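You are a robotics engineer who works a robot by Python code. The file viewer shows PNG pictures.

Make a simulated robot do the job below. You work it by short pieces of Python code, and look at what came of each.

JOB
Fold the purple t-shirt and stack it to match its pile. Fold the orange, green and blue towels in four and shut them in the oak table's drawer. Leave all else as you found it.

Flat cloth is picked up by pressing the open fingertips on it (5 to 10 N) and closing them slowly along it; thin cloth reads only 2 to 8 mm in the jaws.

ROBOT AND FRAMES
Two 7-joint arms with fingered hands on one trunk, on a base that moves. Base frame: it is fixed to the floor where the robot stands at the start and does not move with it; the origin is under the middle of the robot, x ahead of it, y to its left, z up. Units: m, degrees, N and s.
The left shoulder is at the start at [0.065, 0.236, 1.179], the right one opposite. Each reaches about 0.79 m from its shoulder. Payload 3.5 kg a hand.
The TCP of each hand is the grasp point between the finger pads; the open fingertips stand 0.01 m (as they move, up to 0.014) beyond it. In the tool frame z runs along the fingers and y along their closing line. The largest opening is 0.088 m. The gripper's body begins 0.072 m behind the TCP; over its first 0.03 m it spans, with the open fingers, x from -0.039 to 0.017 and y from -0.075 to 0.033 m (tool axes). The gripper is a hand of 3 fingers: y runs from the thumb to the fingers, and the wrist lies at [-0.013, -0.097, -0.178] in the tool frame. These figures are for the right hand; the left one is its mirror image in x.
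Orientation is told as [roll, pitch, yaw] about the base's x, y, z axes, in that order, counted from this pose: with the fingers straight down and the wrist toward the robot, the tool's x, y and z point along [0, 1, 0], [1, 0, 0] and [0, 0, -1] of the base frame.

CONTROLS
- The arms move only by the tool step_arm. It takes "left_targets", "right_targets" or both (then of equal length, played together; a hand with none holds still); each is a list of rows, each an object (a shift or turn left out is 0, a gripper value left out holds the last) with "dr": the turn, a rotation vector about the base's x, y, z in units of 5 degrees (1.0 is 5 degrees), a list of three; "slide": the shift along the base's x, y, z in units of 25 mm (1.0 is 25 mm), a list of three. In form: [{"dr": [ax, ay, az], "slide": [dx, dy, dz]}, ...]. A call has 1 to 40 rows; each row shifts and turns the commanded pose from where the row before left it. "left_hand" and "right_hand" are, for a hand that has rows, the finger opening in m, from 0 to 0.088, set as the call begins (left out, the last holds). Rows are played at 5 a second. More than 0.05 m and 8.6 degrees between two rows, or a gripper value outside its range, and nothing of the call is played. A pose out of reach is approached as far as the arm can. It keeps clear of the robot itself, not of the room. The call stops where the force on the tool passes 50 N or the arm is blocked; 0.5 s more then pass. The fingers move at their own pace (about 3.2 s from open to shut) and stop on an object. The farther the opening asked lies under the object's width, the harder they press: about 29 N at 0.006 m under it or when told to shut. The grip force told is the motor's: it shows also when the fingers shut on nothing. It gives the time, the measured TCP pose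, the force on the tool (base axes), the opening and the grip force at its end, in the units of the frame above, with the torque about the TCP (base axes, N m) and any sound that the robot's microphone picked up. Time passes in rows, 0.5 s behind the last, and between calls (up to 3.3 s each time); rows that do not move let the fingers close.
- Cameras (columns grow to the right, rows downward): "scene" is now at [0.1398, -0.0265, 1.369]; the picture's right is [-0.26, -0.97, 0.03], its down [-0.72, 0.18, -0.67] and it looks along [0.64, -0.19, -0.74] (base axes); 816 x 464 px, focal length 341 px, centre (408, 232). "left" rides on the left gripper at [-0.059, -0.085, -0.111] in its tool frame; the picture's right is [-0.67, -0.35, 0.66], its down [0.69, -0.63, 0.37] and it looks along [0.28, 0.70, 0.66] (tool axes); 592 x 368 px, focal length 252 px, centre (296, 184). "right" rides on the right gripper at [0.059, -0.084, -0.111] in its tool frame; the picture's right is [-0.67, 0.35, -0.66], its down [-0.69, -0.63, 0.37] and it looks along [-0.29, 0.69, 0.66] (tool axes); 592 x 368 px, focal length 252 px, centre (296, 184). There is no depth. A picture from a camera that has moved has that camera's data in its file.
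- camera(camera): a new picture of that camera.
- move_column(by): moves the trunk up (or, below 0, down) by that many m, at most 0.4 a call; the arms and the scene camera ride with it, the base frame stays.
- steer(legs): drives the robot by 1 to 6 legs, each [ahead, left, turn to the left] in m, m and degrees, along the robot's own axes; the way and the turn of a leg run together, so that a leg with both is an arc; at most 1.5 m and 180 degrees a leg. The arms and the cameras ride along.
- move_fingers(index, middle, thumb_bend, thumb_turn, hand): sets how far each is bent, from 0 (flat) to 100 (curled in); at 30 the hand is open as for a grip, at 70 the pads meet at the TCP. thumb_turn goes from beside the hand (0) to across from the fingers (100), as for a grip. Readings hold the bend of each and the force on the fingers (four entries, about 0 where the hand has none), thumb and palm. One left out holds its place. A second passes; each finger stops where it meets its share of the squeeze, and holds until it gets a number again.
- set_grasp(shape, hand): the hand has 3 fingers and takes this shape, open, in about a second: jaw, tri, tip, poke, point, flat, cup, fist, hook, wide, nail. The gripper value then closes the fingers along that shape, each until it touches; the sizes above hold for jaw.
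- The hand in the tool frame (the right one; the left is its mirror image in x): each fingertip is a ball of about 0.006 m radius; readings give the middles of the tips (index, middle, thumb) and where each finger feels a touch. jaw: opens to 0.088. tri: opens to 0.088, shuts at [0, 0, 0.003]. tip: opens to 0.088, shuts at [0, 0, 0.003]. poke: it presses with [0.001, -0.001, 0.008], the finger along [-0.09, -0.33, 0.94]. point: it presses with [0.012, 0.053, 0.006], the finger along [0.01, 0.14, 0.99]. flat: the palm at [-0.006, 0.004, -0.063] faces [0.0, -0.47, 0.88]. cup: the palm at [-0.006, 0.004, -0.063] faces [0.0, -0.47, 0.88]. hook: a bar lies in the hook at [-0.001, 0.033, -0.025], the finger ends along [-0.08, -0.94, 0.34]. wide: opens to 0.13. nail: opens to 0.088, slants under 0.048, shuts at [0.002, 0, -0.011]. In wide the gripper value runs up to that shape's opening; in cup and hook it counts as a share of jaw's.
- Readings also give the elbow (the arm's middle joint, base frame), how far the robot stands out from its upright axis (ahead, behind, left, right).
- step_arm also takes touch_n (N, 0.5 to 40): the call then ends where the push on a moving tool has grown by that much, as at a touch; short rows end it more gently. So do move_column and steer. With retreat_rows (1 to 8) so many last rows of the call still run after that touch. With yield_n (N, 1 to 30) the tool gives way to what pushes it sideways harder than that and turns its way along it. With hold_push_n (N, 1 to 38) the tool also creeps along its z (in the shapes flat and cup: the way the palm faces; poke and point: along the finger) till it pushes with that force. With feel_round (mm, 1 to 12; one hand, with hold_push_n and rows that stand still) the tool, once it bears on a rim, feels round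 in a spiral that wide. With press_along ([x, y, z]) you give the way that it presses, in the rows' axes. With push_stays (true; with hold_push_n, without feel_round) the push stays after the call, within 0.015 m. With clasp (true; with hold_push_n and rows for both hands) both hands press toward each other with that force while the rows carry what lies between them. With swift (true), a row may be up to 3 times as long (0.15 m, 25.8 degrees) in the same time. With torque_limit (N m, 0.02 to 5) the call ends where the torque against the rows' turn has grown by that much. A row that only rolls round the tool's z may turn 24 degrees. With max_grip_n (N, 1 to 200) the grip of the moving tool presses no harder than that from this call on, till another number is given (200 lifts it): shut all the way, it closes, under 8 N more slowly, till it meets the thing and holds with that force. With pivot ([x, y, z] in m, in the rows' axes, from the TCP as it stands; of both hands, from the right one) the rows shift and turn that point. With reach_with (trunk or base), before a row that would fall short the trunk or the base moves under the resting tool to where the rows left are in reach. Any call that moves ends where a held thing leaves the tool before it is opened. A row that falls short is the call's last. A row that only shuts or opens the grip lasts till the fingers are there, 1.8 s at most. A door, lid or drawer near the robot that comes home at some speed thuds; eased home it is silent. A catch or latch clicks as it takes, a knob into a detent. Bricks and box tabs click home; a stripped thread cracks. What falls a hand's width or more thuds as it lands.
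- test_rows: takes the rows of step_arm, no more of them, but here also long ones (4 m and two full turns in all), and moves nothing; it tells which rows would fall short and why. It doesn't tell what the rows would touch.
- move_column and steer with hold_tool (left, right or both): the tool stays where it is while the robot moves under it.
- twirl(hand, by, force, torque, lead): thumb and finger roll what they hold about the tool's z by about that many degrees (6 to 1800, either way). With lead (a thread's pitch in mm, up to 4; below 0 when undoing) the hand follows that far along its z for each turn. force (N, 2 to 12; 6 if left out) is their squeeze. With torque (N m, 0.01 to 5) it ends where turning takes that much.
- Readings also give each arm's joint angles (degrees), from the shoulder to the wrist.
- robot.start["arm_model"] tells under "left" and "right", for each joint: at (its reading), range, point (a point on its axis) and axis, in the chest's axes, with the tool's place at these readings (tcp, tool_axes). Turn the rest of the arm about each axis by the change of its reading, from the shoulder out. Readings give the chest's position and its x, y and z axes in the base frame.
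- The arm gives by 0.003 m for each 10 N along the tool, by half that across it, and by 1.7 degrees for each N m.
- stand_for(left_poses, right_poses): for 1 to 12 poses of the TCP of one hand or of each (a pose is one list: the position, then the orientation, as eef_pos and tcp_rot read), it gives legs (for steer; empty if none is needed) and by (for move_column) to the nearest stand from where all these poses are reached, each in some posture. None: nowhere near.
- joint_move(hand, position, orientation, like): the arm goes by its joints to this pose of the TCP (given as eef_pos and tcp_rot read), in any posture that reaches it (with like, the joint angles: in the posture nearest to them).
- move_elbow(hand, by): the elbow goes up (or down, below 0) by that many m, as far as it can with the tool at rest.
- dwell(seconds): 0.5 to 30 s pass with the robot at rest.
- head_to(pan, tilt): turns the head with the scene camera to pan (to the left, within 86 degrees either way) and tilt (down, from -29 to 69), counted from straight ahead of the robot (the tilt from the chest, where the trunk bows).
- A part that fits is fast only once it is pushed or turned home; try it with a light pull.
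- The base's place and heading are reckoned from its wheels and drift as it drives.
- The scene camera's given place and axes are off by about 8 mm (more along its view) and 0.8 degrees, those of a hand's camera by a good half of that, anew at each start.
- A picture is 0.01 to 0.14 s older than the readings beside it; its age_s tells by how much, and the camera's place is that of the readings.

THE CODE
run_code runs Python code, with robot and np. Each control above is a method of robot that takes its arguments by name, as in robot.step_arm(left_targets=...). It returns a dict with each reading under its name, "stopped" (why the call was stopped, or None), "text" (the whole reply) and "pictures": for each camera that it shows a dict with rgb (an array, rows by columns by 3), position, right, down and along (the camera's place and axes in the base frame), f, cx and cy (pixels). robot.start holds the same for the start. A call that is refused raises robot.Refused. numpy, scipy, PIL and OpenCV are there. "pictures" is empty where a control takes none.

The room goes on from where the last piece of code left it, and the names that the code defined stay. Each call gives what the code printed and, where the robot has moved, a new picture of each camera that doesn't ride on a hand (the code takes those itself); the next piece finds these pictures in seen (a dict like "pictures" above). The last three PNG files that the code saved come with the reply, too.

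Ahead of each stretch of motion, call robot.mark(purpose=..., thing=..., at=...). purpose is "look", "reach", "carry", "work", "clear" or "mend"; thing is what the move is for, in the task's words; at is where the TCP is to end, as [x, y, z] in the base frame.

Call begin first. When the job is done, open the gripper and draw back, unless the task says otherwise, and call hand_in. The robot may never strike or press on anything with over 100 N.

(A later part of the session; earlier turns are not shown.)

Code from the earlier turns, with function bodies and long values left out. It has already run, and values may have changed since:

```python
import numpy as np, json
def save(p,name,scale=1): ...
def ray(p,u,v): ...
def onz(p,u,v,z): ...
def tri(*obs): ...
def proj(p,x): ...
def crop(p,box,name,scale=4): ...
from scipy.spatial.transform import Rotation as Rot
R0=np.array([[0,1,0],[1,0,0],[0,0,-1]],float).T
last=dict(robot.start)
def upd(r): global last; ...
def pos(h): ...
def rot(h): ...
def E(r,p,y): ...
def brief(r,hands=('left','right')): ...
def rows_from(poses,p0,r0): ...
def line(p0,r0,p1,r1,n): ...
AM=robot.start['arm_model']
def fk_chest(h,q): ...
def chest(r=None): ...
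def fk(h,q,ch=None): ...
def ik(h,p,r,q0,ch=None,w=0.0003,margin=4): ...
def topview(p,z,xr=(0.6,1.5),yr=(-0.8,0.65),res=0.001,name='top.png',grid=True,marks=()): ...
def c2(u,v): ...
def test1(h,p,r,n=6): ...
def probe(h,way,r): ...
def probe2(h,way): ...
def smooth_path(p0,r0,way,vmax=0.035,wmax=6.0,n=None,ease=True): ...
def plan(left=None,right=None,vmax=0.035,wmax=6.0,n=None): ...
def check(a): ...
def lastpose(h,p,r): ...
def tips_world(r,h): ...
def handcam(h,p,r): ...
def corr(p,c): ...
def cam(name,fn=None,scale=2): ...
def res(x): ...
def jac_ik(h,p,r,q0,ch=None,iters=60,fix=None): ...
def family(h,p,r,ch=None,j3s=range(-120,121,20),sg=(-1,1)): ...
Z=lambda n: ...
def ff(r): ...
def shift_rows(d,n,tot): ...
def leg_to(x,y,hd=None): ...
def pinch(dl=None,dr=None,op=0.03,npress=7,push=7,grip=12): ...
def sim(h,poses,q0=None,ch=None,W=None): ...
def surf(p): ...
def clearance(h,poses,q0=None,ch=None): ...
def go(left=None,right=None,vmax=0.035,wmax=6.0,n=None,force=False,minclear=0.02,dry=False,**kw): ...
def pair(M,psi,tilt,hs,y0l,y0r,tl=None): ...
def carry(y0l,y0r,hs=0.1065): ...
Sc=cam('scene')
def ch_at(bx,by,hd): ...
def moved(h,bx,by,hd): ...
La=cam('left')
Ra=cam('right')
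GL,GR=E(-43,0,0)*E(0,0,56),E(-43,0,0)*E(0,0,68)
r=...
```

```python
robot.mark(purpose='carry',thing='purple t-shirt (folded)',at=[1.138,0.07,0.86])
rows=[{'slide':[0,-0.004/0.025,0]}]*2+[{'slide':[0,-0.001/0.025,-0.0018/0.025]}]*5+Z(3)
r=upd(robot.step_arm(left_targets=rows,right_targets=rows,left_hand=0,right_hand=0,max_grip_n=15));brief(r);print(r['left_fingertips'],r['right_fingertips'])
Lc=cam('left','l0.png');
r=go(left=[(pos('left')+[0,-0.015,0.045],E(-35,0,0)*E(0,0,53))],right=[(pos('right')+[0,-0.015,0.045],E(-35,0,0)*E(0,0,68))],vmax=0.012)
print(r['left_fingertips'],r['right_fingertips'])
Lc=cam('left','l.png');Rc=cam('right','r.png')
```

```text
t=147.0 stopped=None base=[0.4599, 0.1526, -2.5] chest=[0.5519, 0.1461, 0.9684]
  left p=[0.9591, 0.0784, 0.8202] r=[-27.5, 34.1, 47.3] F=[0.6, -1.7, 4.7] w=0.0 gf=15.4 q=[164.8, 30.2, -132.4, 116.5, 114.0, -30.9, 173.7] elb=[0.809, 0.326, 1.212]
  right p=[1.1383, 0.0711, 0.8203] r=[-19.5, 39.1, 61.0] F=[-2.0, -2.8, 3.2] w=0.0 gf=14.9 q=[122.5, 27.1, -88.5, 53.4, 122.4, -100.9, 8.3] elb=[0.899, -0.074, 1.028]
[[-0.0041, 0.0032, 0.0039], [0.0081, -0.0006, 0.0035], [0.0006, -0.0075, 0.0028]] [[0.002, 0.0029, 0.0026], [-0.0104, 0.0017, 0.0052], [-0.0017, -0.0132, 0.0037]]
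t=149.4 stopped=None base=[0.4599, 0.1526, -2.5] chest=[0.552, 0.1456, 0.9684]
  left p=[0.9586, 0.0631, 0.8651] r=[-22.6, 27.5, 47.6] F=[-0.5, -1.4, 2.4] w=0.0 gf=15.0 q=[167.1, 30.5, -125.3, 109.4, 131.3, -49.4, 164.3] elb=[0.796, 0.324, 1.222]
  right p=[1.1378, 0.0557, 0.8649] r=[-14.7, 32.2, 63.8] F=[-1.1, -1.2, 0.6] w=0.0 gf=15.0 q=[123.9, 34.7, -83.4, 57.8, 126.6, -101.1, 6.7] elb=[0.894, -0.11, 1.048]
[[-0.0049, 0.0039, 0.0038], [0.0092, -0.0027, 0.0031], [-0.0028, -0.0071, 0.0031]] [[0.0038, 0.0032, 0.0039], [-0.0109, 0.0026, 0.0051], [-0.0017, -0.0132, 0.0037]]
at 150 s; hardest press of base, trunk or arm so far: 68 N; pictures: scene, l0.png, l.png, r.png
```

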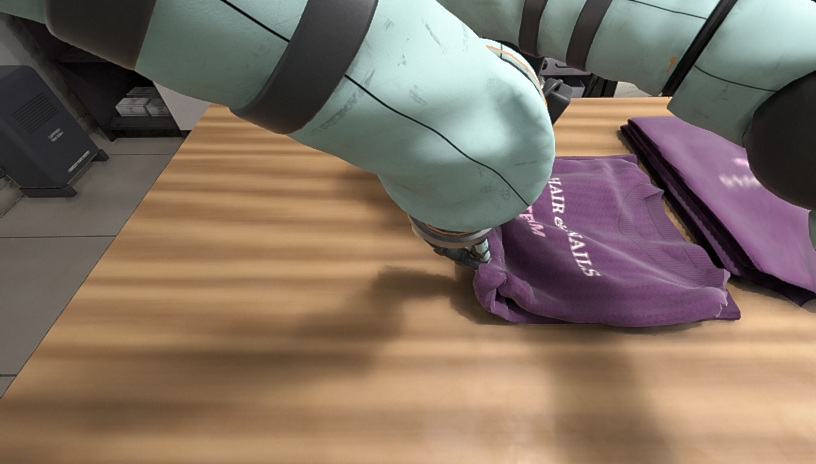

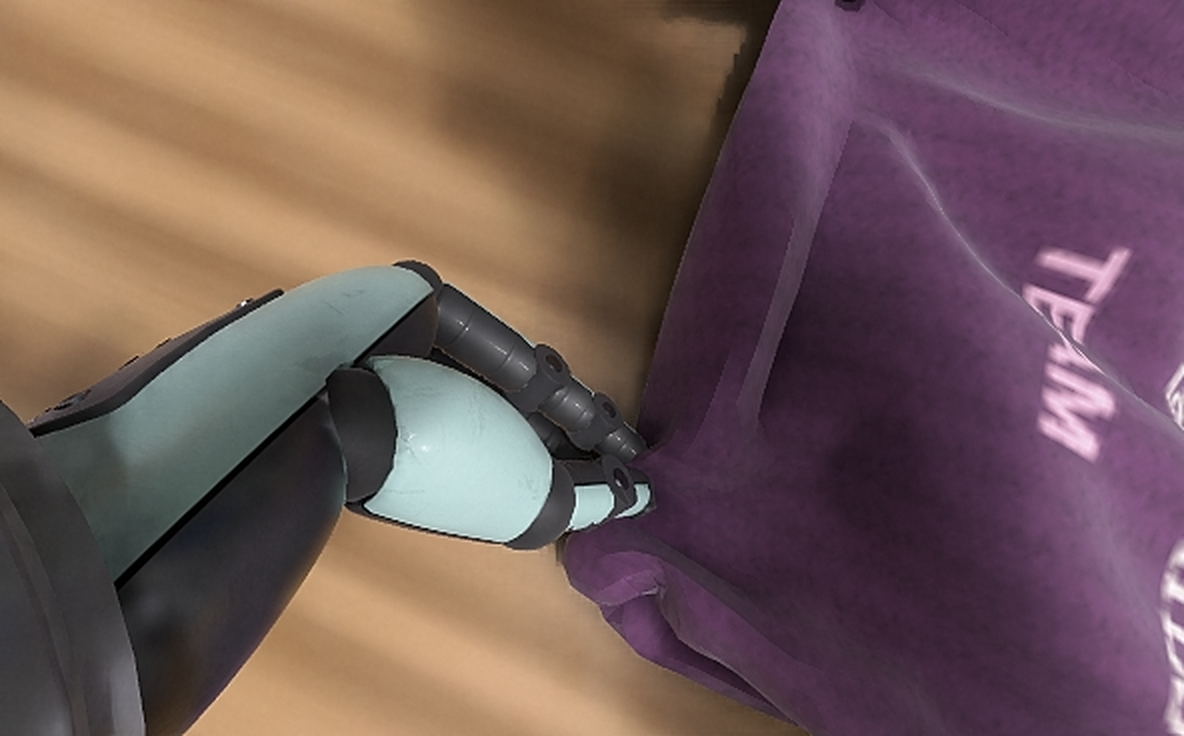

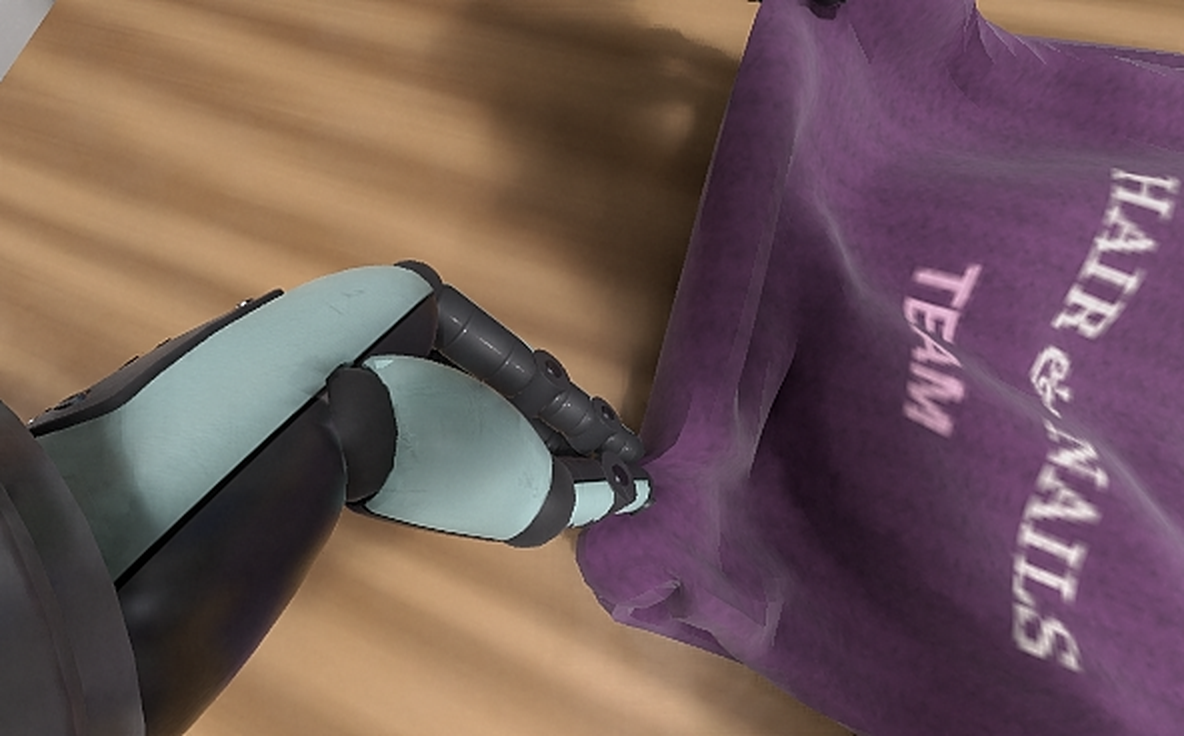

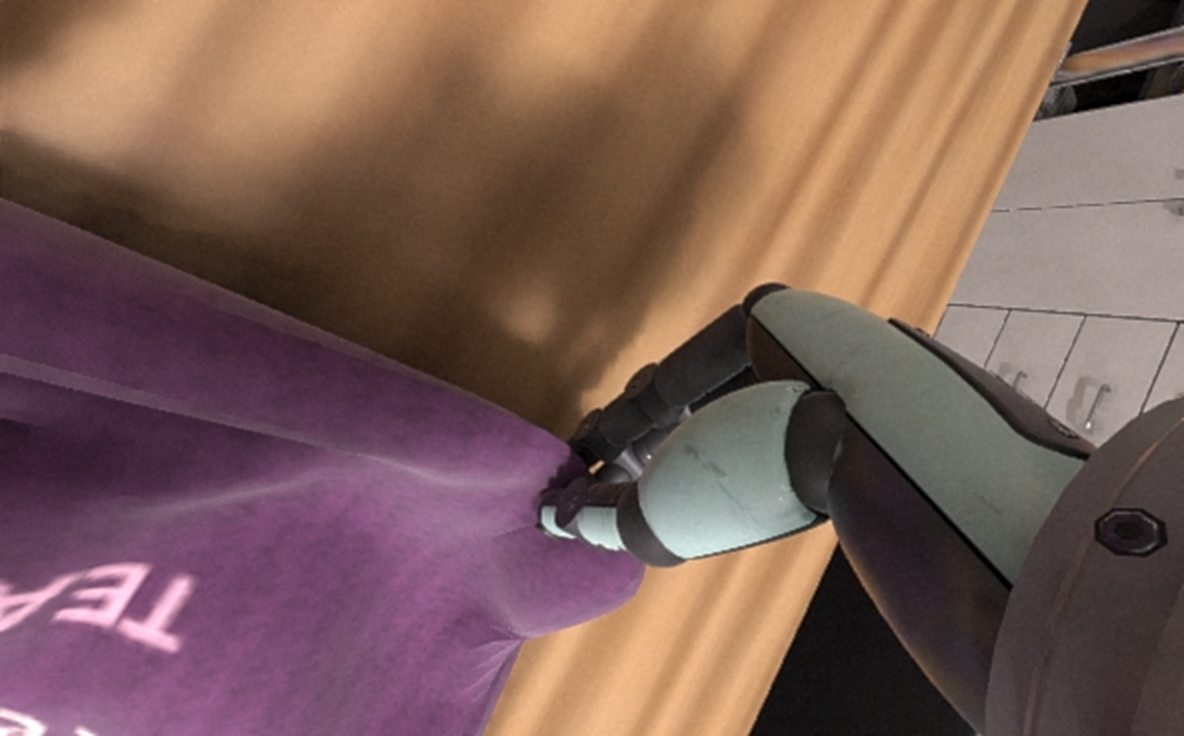

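```python
HS=0.0905
def P2(M,psi,tilt,y0l=53,y0r=70,hs=None):
    return pair(M,psi,tilt,hs or HS,y0l,y0r)
def split(st): return dict(left=[s[0] for s in st],right=[s[1] for s in st])
st=[P2([1.045,0.0,0.95],-4,-18,48),P2([1.03,-0.02,1.02],-15,0,45)]
go(**split(st),dry=True,vmax=0.022)
st2=st+[P2([1.05,0.03,1.13],-45,15,48),P2([1.08,0.12,1.19],-90,28,55,75)]
go(**split(st2),dry=True,vmax=0.022)
```

```text
clear left 0.208 (0, np.float64(1.0)) end q [ 170.   14. -107.   69.  157. -113.  144.] elbow [0.767 0.24  1.212] maxerr 0.0002
clear right 0.185 (0, np.float64(0.0)) end q [124.  64. -69.  68. 143. -94.   7.] elbow [ 0.838 -0.247  1.081] maxerr 0.0001
left hand would fall short: row 9 (row 9: the arm would meet the robot's body; short by 0.007 m and 2.0 degrees; another posture of the arm reaches the last pose; with reach_with the robot looks for a place from which the rows are in reach)
left fingertips at the last pose, as now bent (base frame): [[0.948, 0.001, 1.016], [0.936, 0.01, 1.017], [0.937, -0.002, 1.017]]
right fingertips at the last pose, as now bent (base frame): [[1.116, -0.038, 1.016], [1.128, -0.046, 1.015], [1.11, -0.054, 1.016]]
rows 11 ok False
clear left 0.209 (0, np.float64(1.0)) end q [142.  62. -64.  87. 108. -90.  51.] elbow [0.839 0.495 1.152] maxerr 0.0001
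clear right 0.185 (0, np.float64(0.0)) end q [ 160.   59.  -91.   88.  106. -100.  108.] elbow [ 0.777 -0.193  1.205] maxerr 0.0002
left hand would fall short: row 9 (row 9: the arm would meet the robot's body; short by 0.017 m and 6.0 degrees; another posture of the arm reaches the last pose; with reach_with the robot looks for a place from which the rows are in reach)
left fingertips at the last pose, as now bent (base frame): [[1.082, 0.204, 1.187], [1.085, 0.219, 1.189], [1.075, 0.213, 1.184]]
right fingertips at the last pose, as now bent (base frame): [[1.085, 0.034, 1.189], [1.082, 0.019, 1.186], [1.07, 0.033, 1.181]]
rows 27 ok False
at 150 s; hardest press of base, trunk or arm so far: 68 N; pictures: scene
```

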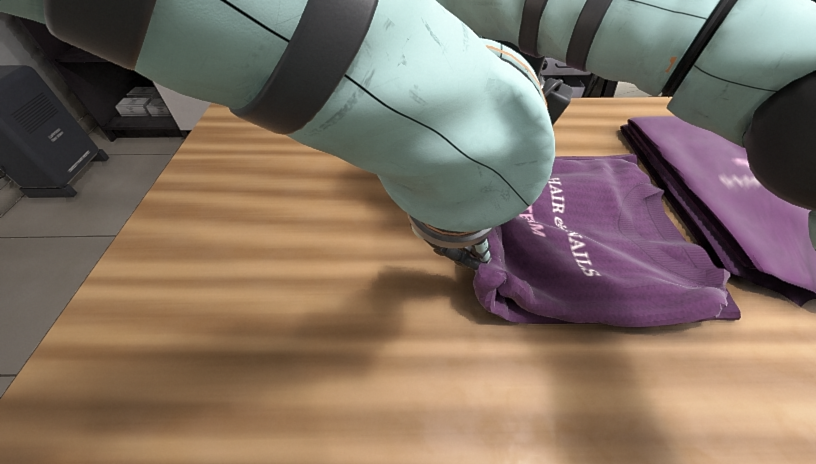

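```python
st=[P2([1.055,0.02,0.95],-4,-20,45),P2([1.065,0.02,1.03],-14,-5,40)]
go(**split(st),dry=True,vmax=0.022)
st2=st+[P2([1.085,0.05,1.13],-42,12,45),P2([1.10,0.12,1.19],-90,28,55,75)]
go(**split(st2),dry=True,vmax=0.022)
```

```text
clear left 0.208 (0, np.float64(1.0)) end q [ 170.   24. -111.   77.  150. -100.  133.] elbow [0.778 0.291 1.228] maxerr 0.0
clear right 0.185 (0, np.float64(0.0)) end q [ 130.   48.  -71.   47.  143. -102.    5.] elbow [ 0.87  -0.169  1.096] maxerr 0.0002
rows 11 ok True
clear left 0.209 (0, np.float64(1.0)) end q [150.  62. -79.  82. 111. -79.  45.] elbow [0.823 0.491 1.174] maxerr 0.0
clear right 0.185 (0, np.float64(0.0)) end q [161.  57. -95.  84. 105. -95. 104.] elbow [ 0.778 -0.183  1.209] maxerr 0.0002
rows 26 ok True
at 150 s; hardest press of base, trunk or arm so far: 68 N; pictures: scene
```

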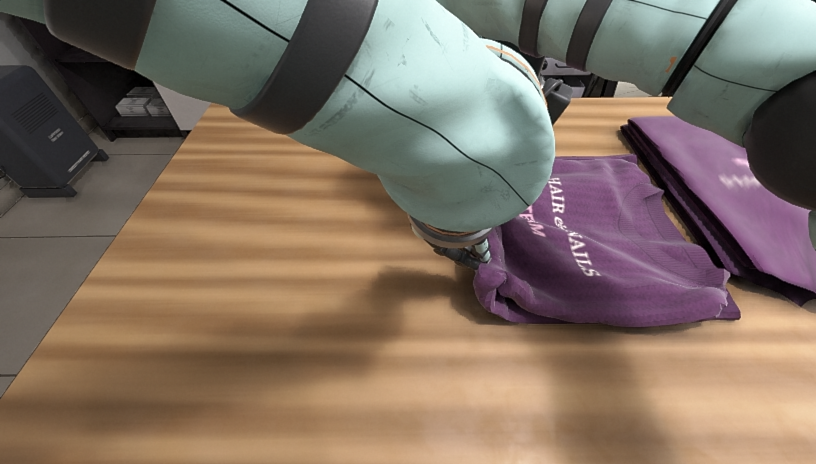

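```python
robot.mark(purpose='carry',thing='purple t-shirt (folded)',at=[1.10,0.03,1.19])
r=go(**split(st),vmax=0.018);print(r['left_fingertips'],r['right_fingertips'])
Lc=cam('left','l.png');Rc=cam('right','r.png')
```

```text
t=153.5 stopped=None base=[0.4599, 0.1526, -2.5] chest=[0.5524, 0.1451, 0.9679]
  left p=[0.9768, 0.0415, 1.0304] r=[-4.1, 3.6, 25.8] F=[-1.1, -1.1, -1.7] w=0.0 gf=15.2 q=[159.8, 27.9, -94.0, 77.6, 144.4, -115.9, 145.5] elb=[0.816, 0.307, 1.201]
  right p=[1.1525, -0.0009, 1.0301] r=[-1.4, 4.7, 55.7] F=[-1.9, -0.9, -0.2] w=0.0 gf=14.8 q=[130.2, 48.2, -70.5, 47.0, 142.8, -102.4, 6.2] elb=[0.866, -0.169, 1.097]
[[-0.0049, 0.0039, 0.0038], [0.0092, -0.0027, 0.0031], [-0.0018, -0.0053, 0.0031]] [[0.0042, 0.004, 0.0043], [-0.0101, 0.0034, 0.0061], [-0.0011, -0.0119, 0.0033]]
at 154 s; hardest press of base, trunk or arm so far: 68 N; pictures: scene, l.png, r.png
```

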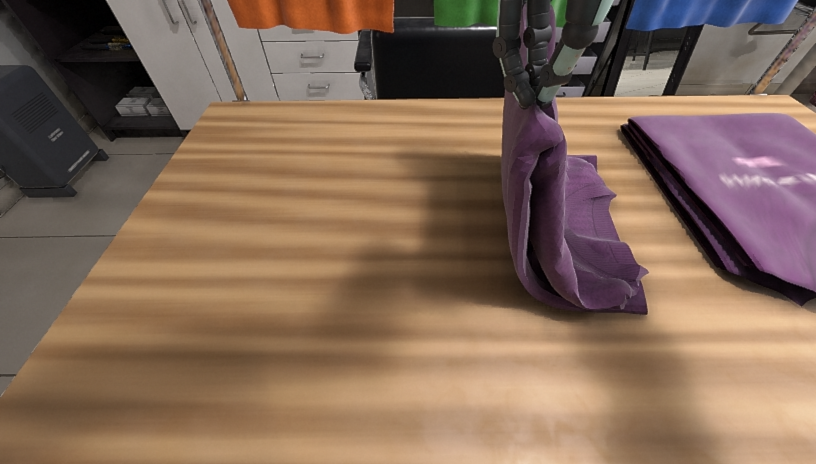

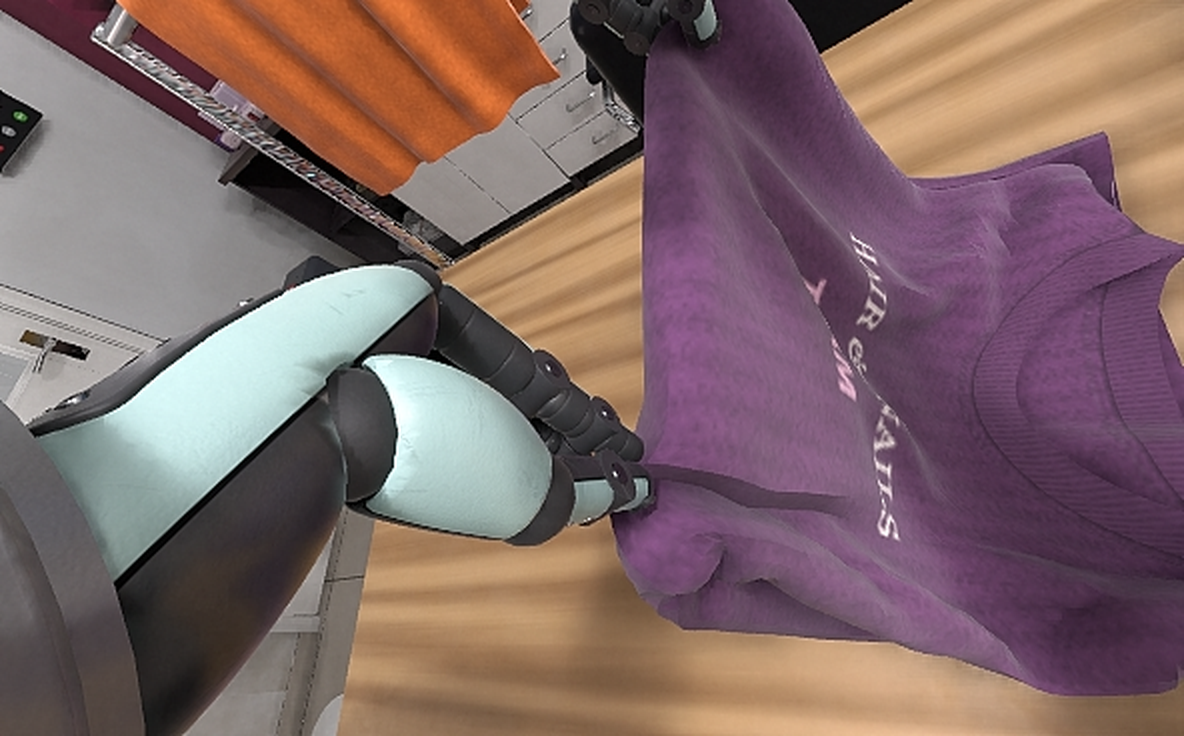

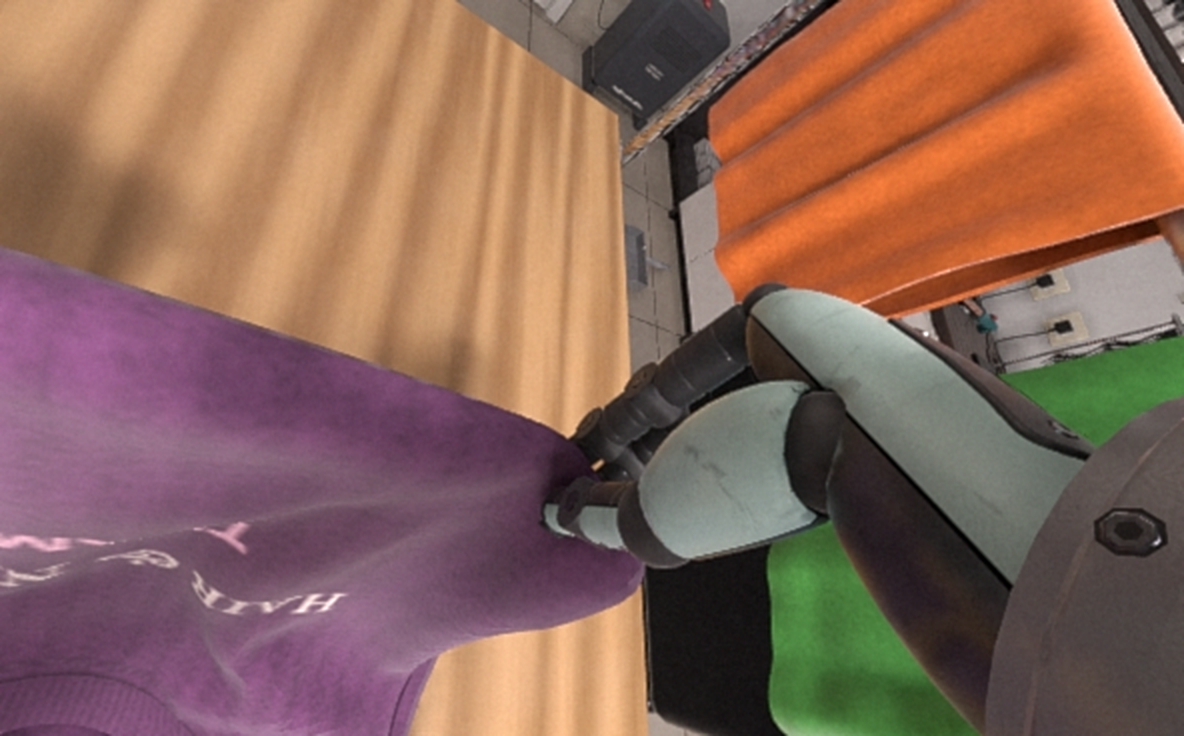

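```python
r=go(**split([P2([1.085,0.05,1.135],-38,6,45),P2([1.089,0.125,1.20],-91.5,18,58,78)]),vmax=0.02,wmax=4.5);print(r['left_fingertips'],r['right_fingertips'])
Lc=cam('left','l.png');Rc=cam('right','r.png')
```

```text
t=158.9 stopped=None base=[0.4599, 0.1526, -2.5] chest=[0.5528, 0.146, 0.9667]
  left p=[1.0915, 0.2152, 1.1993] r=[9.9, -15.6, -35.0] F=[0.1, -1.4, -1.8] w=0.0 gf=3.2 q=[137.7, 52.7, -49.0, 71.5, 113.8, -109.5, 52.6] elb=[0.862, 0.454, 1.139]
  right p=[1.0872, 0.0348, 1.2005] r=[3.5, -17.6, -13.7] F=[0.6, 0.6, -0.9] w=0.0 gf=15.0 q=[159.9, 51.7, -88.3, 71.7, 117.7, -106.9, 96.8] elb=[0.784, -0.1589, 1.209]
[[-0.0055, 0.0032, 0.0039], [0.0104, -0.0009, 0.0026], [0.0001, -0.0038, -0.0001]] [[0.004, 0.0033, 0.0036], [-0.0105, 0.0039, 0.006], [-0.004, -0.0111, 0.0024]]
at 159 s; hardest press of base, trunk or arm so far: 68 N; pictures: scene, l.png, r.png
```

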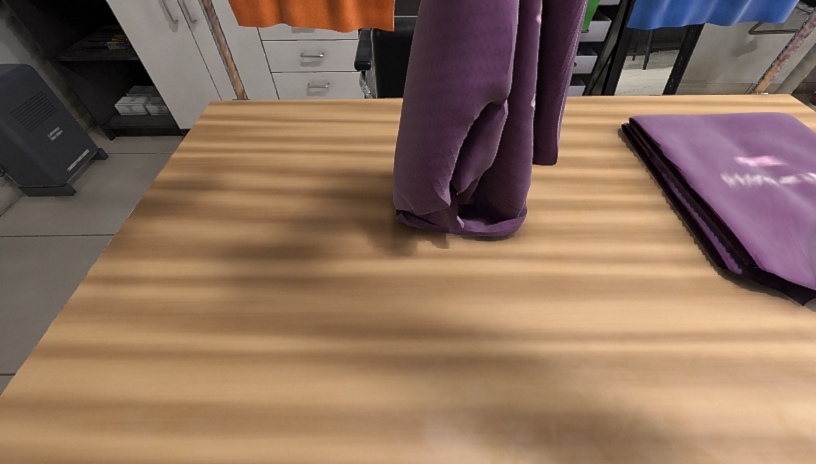

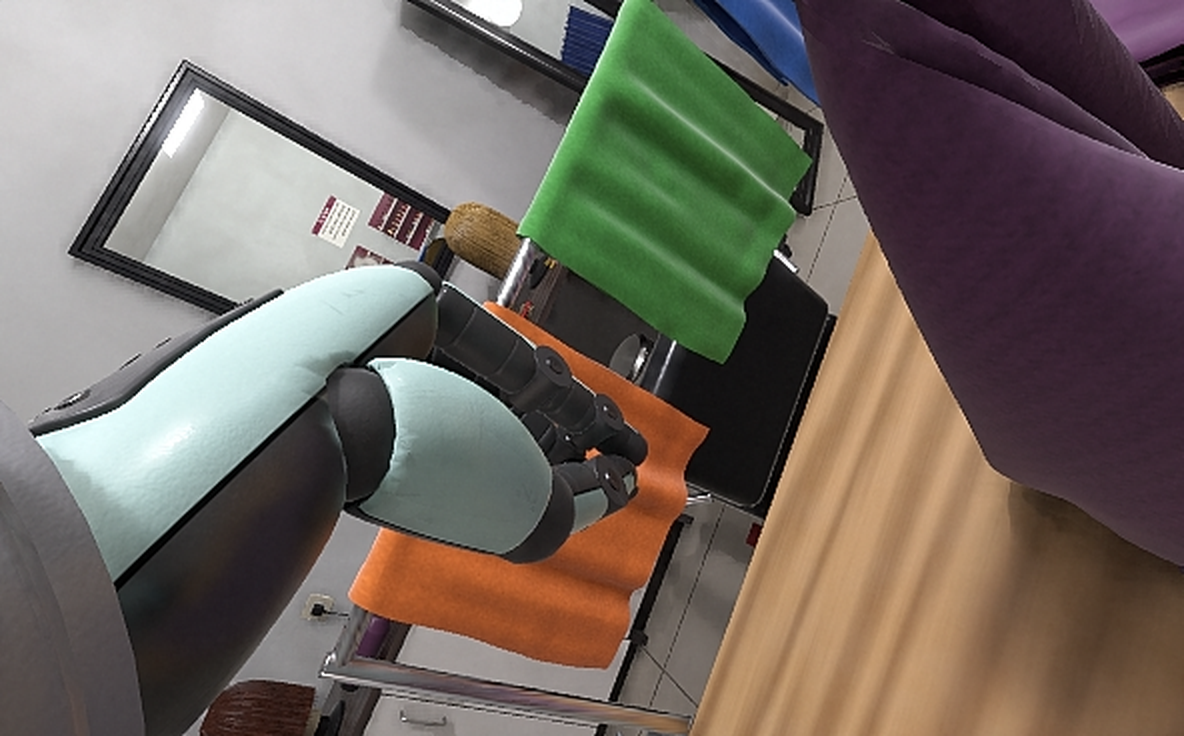

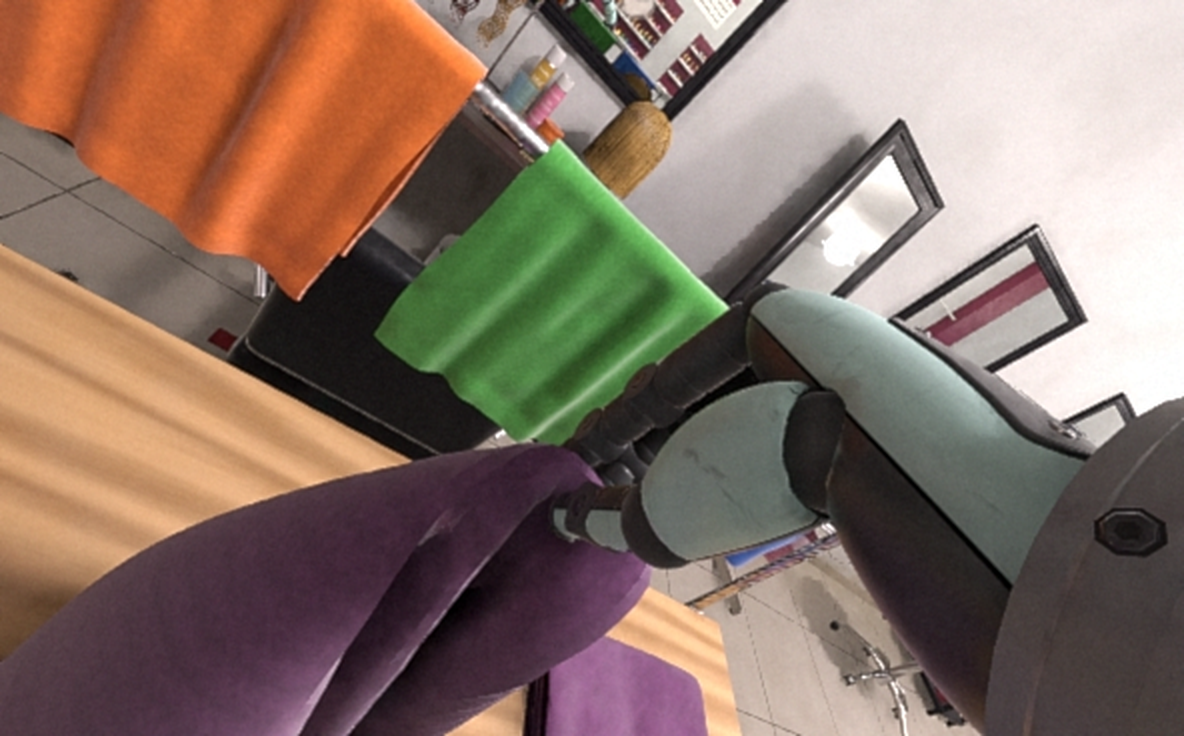

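```python
S_low=cam('scene')
robot.mark(purpose='mend',thing='purple t-shirt (find the dropped corner)')
r=upd(robot.head_to(pan=-8,tilt=-2))
Sc=cam('scene');crop(Sc,(290,0,560,440),'c1.png',3);print(last['right_fingertips'])
```

```text
[[0.004, 0.0033, 0.0036], [-0.0105, 0.0039, 0.006], [-0.004, -0.0111, 0.0024]]
at 161 s; hardest press of base, trunk or arm so far: 68 N; pictures: scene, c1.png
```

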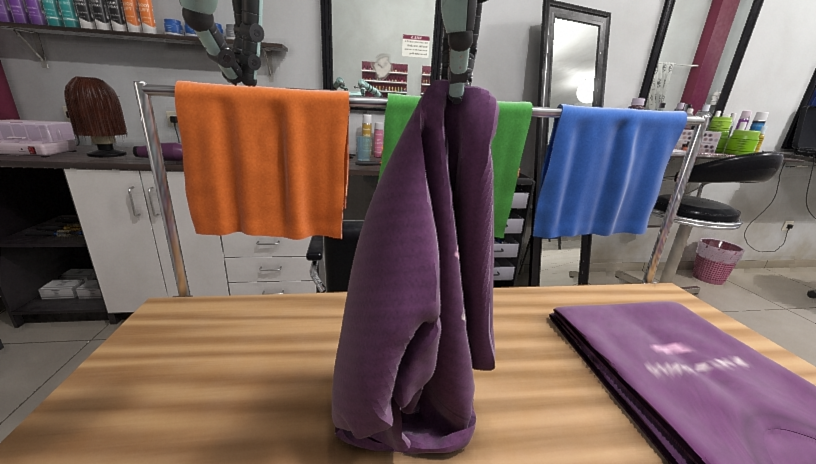

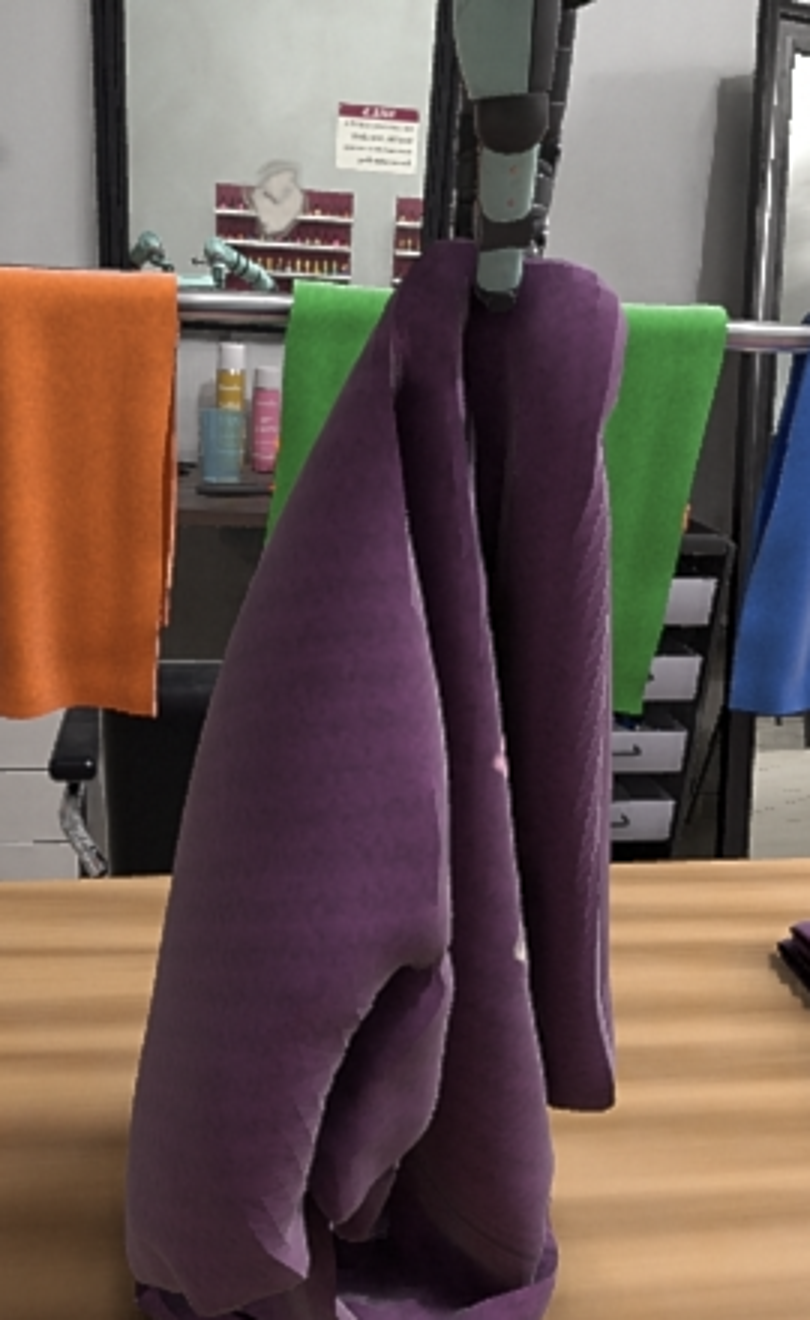

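```python
def from_axes(x,z):
    z=np.array(z,float);z/=np.linalg.norm(z);x=np.array(x,float);x-=z*(x@z);x/=np.linalg.norm(x)
    return Rot.from_matrix(np.array([x,np.cross(z,x),z]).T@R0.T)
print('eye',tri((Sc,431,321),(S_low,497,101)),'corner',tri((Sc,438,316),(S_low,506,95)),'lobe low',tri((Sc,391,427),(S_low,450,205)))
RRt=E(0,0,-58)*rot('right')
HL=from_axes([0,0,-1],[1,-0.25,-0.25])
go(left=[([1.03,0.26,1.12],E(-20,-40,-30)),([1.0,0.22,1.03],HL)],right=[([1.16,0.07,1.22],RRt)],dry=True)
print(HL.as_euler('xyz',degrees=True))
```

```text
eye (array([1.0223, 0.0526, 0.9967]), [0.0008, 0.0008]) corner (array([1.0213, 0.0465, 1.0026]), [0.0007, 0.0007]) lobe low (array([0.9909, 0.0895, 0.9044]), [0.0001, 0.0001])
clear left -0.127 (20, np.float64(0.0)) end q [  71.  -23.  -16.  130.  -30. -123.  127.] elbow [0.776 0.198 0.775] maxerr 0.0193
clear right 0.293 (27, np.float64(0.0)) end q [ 155.   12.  -85.   14.  103. -137.  128.] elbow [0.815 0.041 1.157] maxerr 0.0462
left hand would fall short: row 19, 20, 21, 22, 23, 24, 25, 26 (row 19: joint 4 at its end (1 is at the shoulder); short by 0.006 m and 5.0 degrees; another posture of the arm reaches the last pose; with reach_with the robot looks for a place from which the rows are in reach)
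right hand would fall short: row 16, 17, 18, 19, 20, 21, 22, 23, 24, 25 (row 16: the arm is stretched; short by 0.004 m and 2.0 degrees; no clear posture reaches the last pose from here; it does with the base 0.2 m ahead and 0.0 to the left and the trunk moved by 0.15; with reach_with the robot looks for a place from which the rows are in reach)
left fingertips at the last pose, as now bent (base frame): [[1.006, 0.222, 1.035], [1.0, 0.22, 1.02], [1.001, 0.217, 1.03]]
right fingertips at the last pose, as now bent (base frame): [[1.165, 0.067, 1.217], [1.151, 0.061, 1.215], [1.153, 0.078, 1.214]]
rows 28 ok False
[-7.63669778e+01 -1.27222187e-14  7.59637565e+01]
at 161 s; hardest press of base, trunk or arm so far: 68 N; pictures: scene
```

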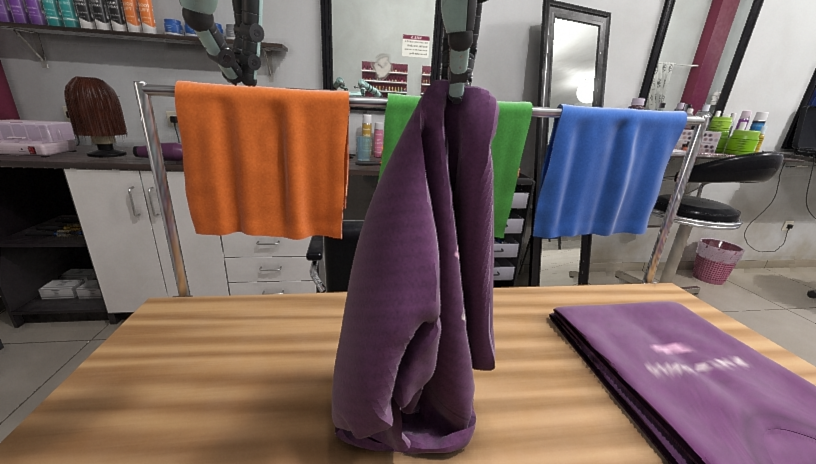

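```python
def ch_for(bx,by,hd,dz):
    th=np.radians(22.8-88.3*dz);Rz=E(0,0,hd).as_matrix()
    c=np.array([-0.0275+0.304*np.sin(th),0,0.688+dz+0.304*np.cos(th)])
    return Rz@c+[bx,by,0],Rz@E(0,np.degrees(th),0).as_matrix()
print(ch_for(0.46,0.1526,-2.5,0)[0],chest()[0])
def margin(h,q):
    lo,hi=np.array(AM[h]['range']).T;return np.minimum(q-lo,hi-q).min()
def best_ik(h,p,r,ch,seeds,zmin=0.93):
    out=[]
    for q0 in seeds:
        q,ok=jac_ik(h,p,r,q0,ch,fix=2,iters=40)
        if ok and q[1]<107:
            e=fk(h,q,ch)[2][3]
            if e[2]>zmin: out.append((margin(h,q),q.round(0),e.round(2)))
    out.sort(key=lambda t:-t[0]);return out
SEEDS=[[100-0.4*(j+60),50,j,90,s5,s6,s7] for j in (-100,-80,-60,-40,-20) for s5,s6,s7 in ((90,-80,100),(-120,80,-100),(-120,80,0))]
rel=np.array([-0.066,0.012,-0.2])
for dz in (0.0,0.12):
  ch=ch_for(0.46,0.1526,-2.5,dz)
  for PRt in ([1.08,0.05,1.21],[1.08,0.13,1.21],[1.12,0.1,1.21]):
    for dpsi in (-35,-50):
        RRt=E(0,0,dpsi)*rot('right')
        o=sim('right',line(pos('right'),rot('right'),PRt,RRt,8),ch=ch)
        C=np.array(PRt)+E(0,0,dpsi).apply(rel)+[0.02,0.02,0.035]
        HL=from_axes([0,0,-1],[1,-0.15,-0.45])
        b=best_ik('left',C,HL,ch,SEEDS)
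        print(dz,PRt,dpsi,'R',o[-1][0].round(0),round(o[-1][3],3),'| L',[(round(x[0]),x[1].tolist(),x[2][2]) for x in b[:1]+[y for y in b if y[1][5]<0][:1]])
```

```text
[0.55021879 0.14866096 0.9682464 ] [0.5529 0.146  0.9667]
0.0 [1.08, 0.05, 1.21] -35 R [ 166.   29. -107.   45.  136. -133.  126.] 0.0 | L [(2, [155.0, 29.0, -100.0, 96.0, -162.0, 140.0, -40.0], np.float64(1.18))]
0.0 [1.08, 0.05, 1.21] -50 R [ 160.   11. -113.   11.  144. -148.  129.] 0.002 | L [(1, [153.0, 31.0, -100.0, 96.0, -163.0, 138.0, -41.0], np.float64(1.18))]
0.0 [1.08, 0.13, 1.21] -35 R [ 162.    8. -102.   14.  132. -136.  119.] 0.006 | L []
0.0 [1.08, 0.13, 1.21] -50 R [ 161.    6. -100.   14.  136. -150.  139.] 0.023 | L []
0.0 [1.12, 0.1, 1.21] -35 R [ 159.   12.  -99.   16.  122. -127.  112.] 0.012 | L []
0.0 [1.12, 0.1, 1.21] -50 R [ 158.   10.  -99.   14.  124. -139.  128.] 0.028 | L []
0.12 [1.08, 0.05, 1.21] -35 R [ 145.   32. -109.   65.  125. -115.  136.] 0.0 | L []
0.12 [1.08, 0.05, 1.21] -50 R [ 144.   21. -116.   47.  139. -128.  145.] 0.0 | L []
0.12 [1.08, 0.13, 1.21] -35 R [ 144.   15. -107.   45.  129. -120.  134.] 0.0 | L []
0.12 [1.08, 0.13, 1.21] -50 R [ 138.   -3. -111.    8.  136. -135.  135.] 0.006 | L []
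0.12 [1.12, 0.1, 1.21] -35 R [ 138.   13. -104.   32.  121. -116.  123.] 0.0 | L []
0.12 [1.12, 0.1, 1.21] -50 R [ 136.    4. -106.   15.  125. -127.  131.] 0.014 | L []
at 161 s; hardest press of base, trunk or arm so far: 68 N; pictures: none, as the robot has not moved
```

```python
SEEDS2=[[100-0.4*(j+60),50,j,90,s5,s6,s7] for j in (-110,-85,-60,-35,-10) for s5,s6,s7 in ((60,-90,130),(-120,90,-60))]
for dz in (0.0,0.15):
  ch=ch_for(0.46,0.1526,-2.5,dz)
  for C in ([1.07,0.12,1.04],[1.10,0.22,1.04]):
    for az in (-40,-20):
      for dn in (0,25,50):
        z=E(0,dn,az).apply([1,0,0]);HL=from_axes([0,0,-1],z)
        b=best_ik('left',C,HL,ch,SEEDS2,zmin=0.92)
        print(dz,C,az,dn,[(round(x[0]),x[1].astype(int).tolist(),float(x[2][2])) for x in [y for y in b if y[1][5]<0][:1]+[y for y in b if y[1][5]>0][:1]])
```

```text
0.0 [1.07, 0.12, 1.04] -40 0 []
0.0 [1.07, 0.12, 1.04] -40 25 [(10, [160, 47, -110, 114, -148, 89, -21], 1.2)]
0.0 [1.07, 0.12, 1.04] -40 50 [(19, [145, 45, -85, 98, -145, 114, -70], 1.16)]
0.0 [1.07, 0.12, 1.04] -20 0 []
0.0 [1.07, 0.12, 1.04] -20 25 [(9, [161, 34, -110, 103, -144, 110, -24], 1.21)]
0.0 [1.07, 0.12, 1.04] -20 50 [(7, [163, 32, -110, 86, -122, 110, -54], 1.21)]
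0.0 [1.1, 0.22, 1.04] -40 0 []
0.0 [1.1, 0.22, 1.04] -40 25 [(10, [154, 67, -110, 121, -154, 83, -28], 1.17)]
0.0 [1.1, 0.22, 1.04] -40 50 [(3, [159, 60, -110, 105, 105, -87, 169], 1.19), (20, [141, 62, -85, 105, -144, 107, -75], 1.14)]
0.0 [1.1, 0.22, 1.04] -20 0 []
0.0 [1.1, 0.22, 1.04] -20 25 [(9, [156, 53, -110, 113, -155, 109, -29], 1.19)]
0.0 [1.1, 0.22, 1.04] -20 50 [(11, [159, 49, -110, 97, -130, 108, -57], 1.2)]
0.15 [1.07, 0.12, 1.04] -40 0 []
0.15 [1.07, 0.12, 1.04] -40 25 [(14, [58, 11, -35, 104, 18, -106, 158], 0.95)]
0.15 [1.07, 0.12, 1.04] -40 50 [(10, [62, -13, -10, 92, 12, -123, 127], 0.96), (25, [127, 32, -110, 94, -139, 81, -38], 1.29)]
0.15 [1.07, 0.12, 1.04] -20 0 []
0.15 [1.07, 0.12, 1.04] -20 25 []
0.15 [1.07, 0.12, 1.04] -20 50 [(5, [68, -18, -10, 80, 5, -135, 151], 0.99), (29, [127, 21, -110, 81, -135, 99, -37], 1.28)]
0.15 [1.1, 0.22, 1.04] -40 0 [(0, [45, 29, -35, 107, -7, -70, 172], 0.93)]
0.15 [1.1, 0.22, 1.04] -40 25 [(13, [57, 33, -35, 109, 29, -97, 159], 0.98)]
0.15 [1.1, 0.22, 1.04] -40 50 [(29, [60, 6, -10, 98, 31, -125, 129], 0.96), (19, [121, 48, -110, 100, -145, 76, -43], 1.28)]
0.15 [1.1, 0.22, 1.04] -20 0 []
0.15 [1.1, 0.22, 1.04] -20 25 []
0.15 [1.1, 0.22, 1.04] -20 50 [(21, [64, -2, -10, 90, 19, -136, 147], 0.97), (22, [123, 38, -110, 91, -142, 95, -39], 1.28)]
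at 161 s; hardest press of base, trunk or arm so far: 68 N; pictures: none, as the robot has not moved
```

```python
dz=0.17;ch=ch_for(0.46,0.1526,-2.5,dz)
oR=sim('right',[(pos('right'),rot('right'))]*3,ch=ch);qR=oR[-1][0];print('R after column',qR.round(0))
oL=sim('left',[(pos('left')+[0,0,dz],rot('left'))]*3,ch=ch);qL=oL[-1][0];print('L after column',qL.round(0),oL[-1][3])
for PRt,dpsi in (([1.04,0.10,1.24],-70),([1.06,0.10,1.24],-65),([1.03,0.14,1.24],-70),([1.08,0.12,1.24],-60)):
    RRt=E(0,-10,0)*E(0,0,-14+dpsi)
    o=sim('right',line(pos('right'),rot('right'),PRt,RRt,10),qR,ch=ch)
    C=np.array(PRt)+E(0,0,dpsi).apply(rel)+[0.025,-0.005,0.035]
    print(PRt,dpsi,'R',o[-1][0].round(0),round(o[-1][3],3),'C',C.round(3))
    for az,dn in ((-35,30),(-30,38),(-40,25)):
        z=E(0,dn,az).apply([1,0,0]);HL=from_axes([0,0,-1],z)
        ps=smooth_path(pos('left')+[0,0,dz],rot('left'),[(C-0.09*z,HL),(C,HL)],n=25)
        o=sim('left',ps,qL,ch=ch);print('    L',az,dn,o[-1][0].round(0),o[-1][1].round(2),'minelbow',round(min(x[1][2] for x in o),3),'err',round(max(x[3] for x in o),3))
```

```text
R after column [127.  50. -97.  87.  93. -80. 106.]
L after column [120.  42. -50.  54. 105. -96.  35.] 1.8375337117637912e-05
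[1.04, 0.1, 1.24] -70 R [ 135.    8. -113.   24.  164. -146.  171.] 0.0 C [1.054 0.161 1.075]
    L -35 30 [  62.   21.  -39.  108.   37. -124.  172.] [0.8  0.41 1.01] minelbow 0.978 err 0.0
    L -30 38 [ 151.   15. -147.   90.  118.  -43.  172.] [0.73 0.27 1.4 ] minelbow 1.315 err 0.061
    L -40 25 [  61.   27.  -43.  111.   33. -112.  172.] [0.8  0.45 1.02] minelbow 0.993 err 0.0
[1.06, 0.1, 1.24] -65 R [ 132.    3. -112.   11.  155. -141.  156.] 0.002 C [1.068 0.16  1.075]
    L -35 30 [  64.   22.  -40.  105.   37. -120.  172.] [0.81 0.42 1.02] minelbow 0.989 err 0.0
    L -30 38 [ 149.   15. -147.   87.  117.  -44.  172.] [0.74 0.27 1.39] minelbow 1.313 err 0.054
    L -40 25 [  63.   28.  -44.  108.   33. -108.  171.] [0.8  0.45 1.02] minelbow 1.005 err 0.0
[1.03, 0.14, 1.24] -70 R [ 133.   -3. -109.    7.  164. -154.  172.] 0.004 C [1.044 0.201 1.075]
    L -35 30 [  58.   27.  -37.  115.   40. -124.  172.] [0.79 0.45 1.  ] minelbow 0.972 err 0.002
    L -30 38 [ 152.   23. -147.   97.  112.  -43.  172.] [0.73 0.31 1.41] minelbow 1.314 err 0.049
    L -40 25 [  57.   33.  -40.  118.   35. -111.  170.] [0.78 0.48 1.01] minelbow 0.998 err 0.0
[1.08, 0.12, 1.24] -60 R [ 132.    4. -104.   15.  141. -133.  150.] 0.012 C [1.082 0.178 1.075]
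    L -35 30 [  65.   26.  -41.  104.   38. -116.  171.] [0.81 0.44 1.03] minelbow 1.003 err 0.0
    L -30 38 [ 147.   18. -147.   86.  113.  -43.  172.] [0.75 0.29 1.39] minelbow 1.309 err 0.022
    L -40 25 [  64.   32.  -44.  107.   34. -104.  170.] [0.8  0.46 1.03] minelbow 1.023 err 0.0
at 161 s; hardest press of base, trunk or arm so far: 68 N; pictures: none, as the robot has not moved
```

```python
def HLpose(az,dn,roll):
    # roll=0: fingers above thumb; roll=90: fingers left, thumb right
    return E(0,0,az)*E(0,dn,0)*E(-roll,0,0)*E(0,-90,0)
print(np.round(HLpose(0,0,90).as_matrix()@R0,2))
for dz in (0.10,0.17):
  ch=ch_for(0.46,0.1526,-2.5,dz)
  qR=sim('right',[(pos('right'),rot('right'))]*3,ch=ch)[-1][0];qL=sim('left',[(pos('left')+[0,0,dz],rot('left'))]*3,ch=ch)[-1][0]
  for PRt,dpsi in (([1.10,0.10,1.23],-48),):
    RRt=E(0,-22,0)*E(0,0,-14+dpsi)
    o=sim('right',line(pos('right'),rot('right'),PRt,RRt,10),qR,ch=ch)
    C=np.array(PRt)+E(0,0,dpsi).apply(rel)+[0.025,0.015,0.035]
    print(dz,PRt,dpsi,'R',o[-1][0].round(0),round(o[-1][3],3),'C',C.round(3))
    for az,dn,rl in ((0,25,45),(-10,25,50),(-10,15,50),(-15,25,60),(0,35,45),(-10,10,40)):
        HL=HLpose(az,dn,rl);z=HL.apply([0,0,-1])
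        ps=smooth_path(pos('left')+[0,0,dz],rot('left'),[(C-0.08*z,HL),(C,HL)],n=25)
        o=sim('left',ps,qL,ch=ch);print('    L',az,dn,rl,o[-1][0].round(0),o[-1][1].round(2),'minelbow',round(min(x[1][2] for x in o),3),'err',round(max(x[3] for x in o),3))
```

```text
[[ 0.  0.  1.]
 [ 0.  1. -0.]
 [-1.  0.  0.]]
0.1 [1.1, 0.1, 1.23] -48 R [ 147.   21. -107.   43.  132. -119.  147.] 0.0 C [1.09  0.172 1.065]
    L 0 25 45 [  82.   23.  -55.  100.   30. -146.  168.] [0.86 0.39 0.99] minelbow 0.951 err 0.008
    L -10 25 50 [  84.   30.  -58.  106.   35. -138.  172.] [0.87 0.42 1.01] minelbow 0.973 err 0.0
    L -10 15 50 [  80.   29.  -60.  105.   18. -132.  172.] [0.86 0.42 0.99] minelbow 0.962 err 0.0
    L -15 25 60 [  80.   28.  -51.  107.   33. -136.  172.] [0.86 0.42 0.99] minelbow 0.956 err 0.0
    L 0 35 45 [ 161.    9. -147.   88.  111.  -71.  172.] [0.73 0.24 1.32] minelbow 1.24 err 0.03
    L -10 10 40 [  84.   34.  -70.  106.   13. -129.  172.] [0.86 0.44 1.01] minelbow 0.985 err 0.0
0.17 [1.1, 0.1, 1.23] -48 R [ 134.   19. -106.   47.  123. -111.  150.] 0.0 C [1.09  0.172 1.065]
    L 0 25 45 [  73.   20.  -63.   89.   21. -133.  172.] [0.82 0.39 1.05] minelbow 1.022 err 0.0
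    L -10 25 50 [  73.   26.  -65.   96.   21. -124.  172.] [0.82 0.42 1.06] minelbow 1.035 err 0.0
    L -10 15 50 [  67.   24.  -63.   93.    2. -118.  172.] [0.81 0.42 1.03] minelbow 1.009 err 0.0
    L -15 25 60 [  69.   25.  -58.   97.   19. -120.  172.] [0.82 0.42 1.04] minelbow 1.018 err 0.0
    L 0 35 45 [  77.   22.  -63.   90.   38. -137.  172.] [0.83 0.39 1.08] minelbow 1.038 err 0.0
    L -10 10 40 [  68.   27.  -69.   92.   -6. -114.  170.] [0.81 0.43 1.04] minelbow 1.008 err 0.0
at 161 s; hardest press of base, trunk or arm so far: 68 N; pictures: none, as the robot has not moved
```

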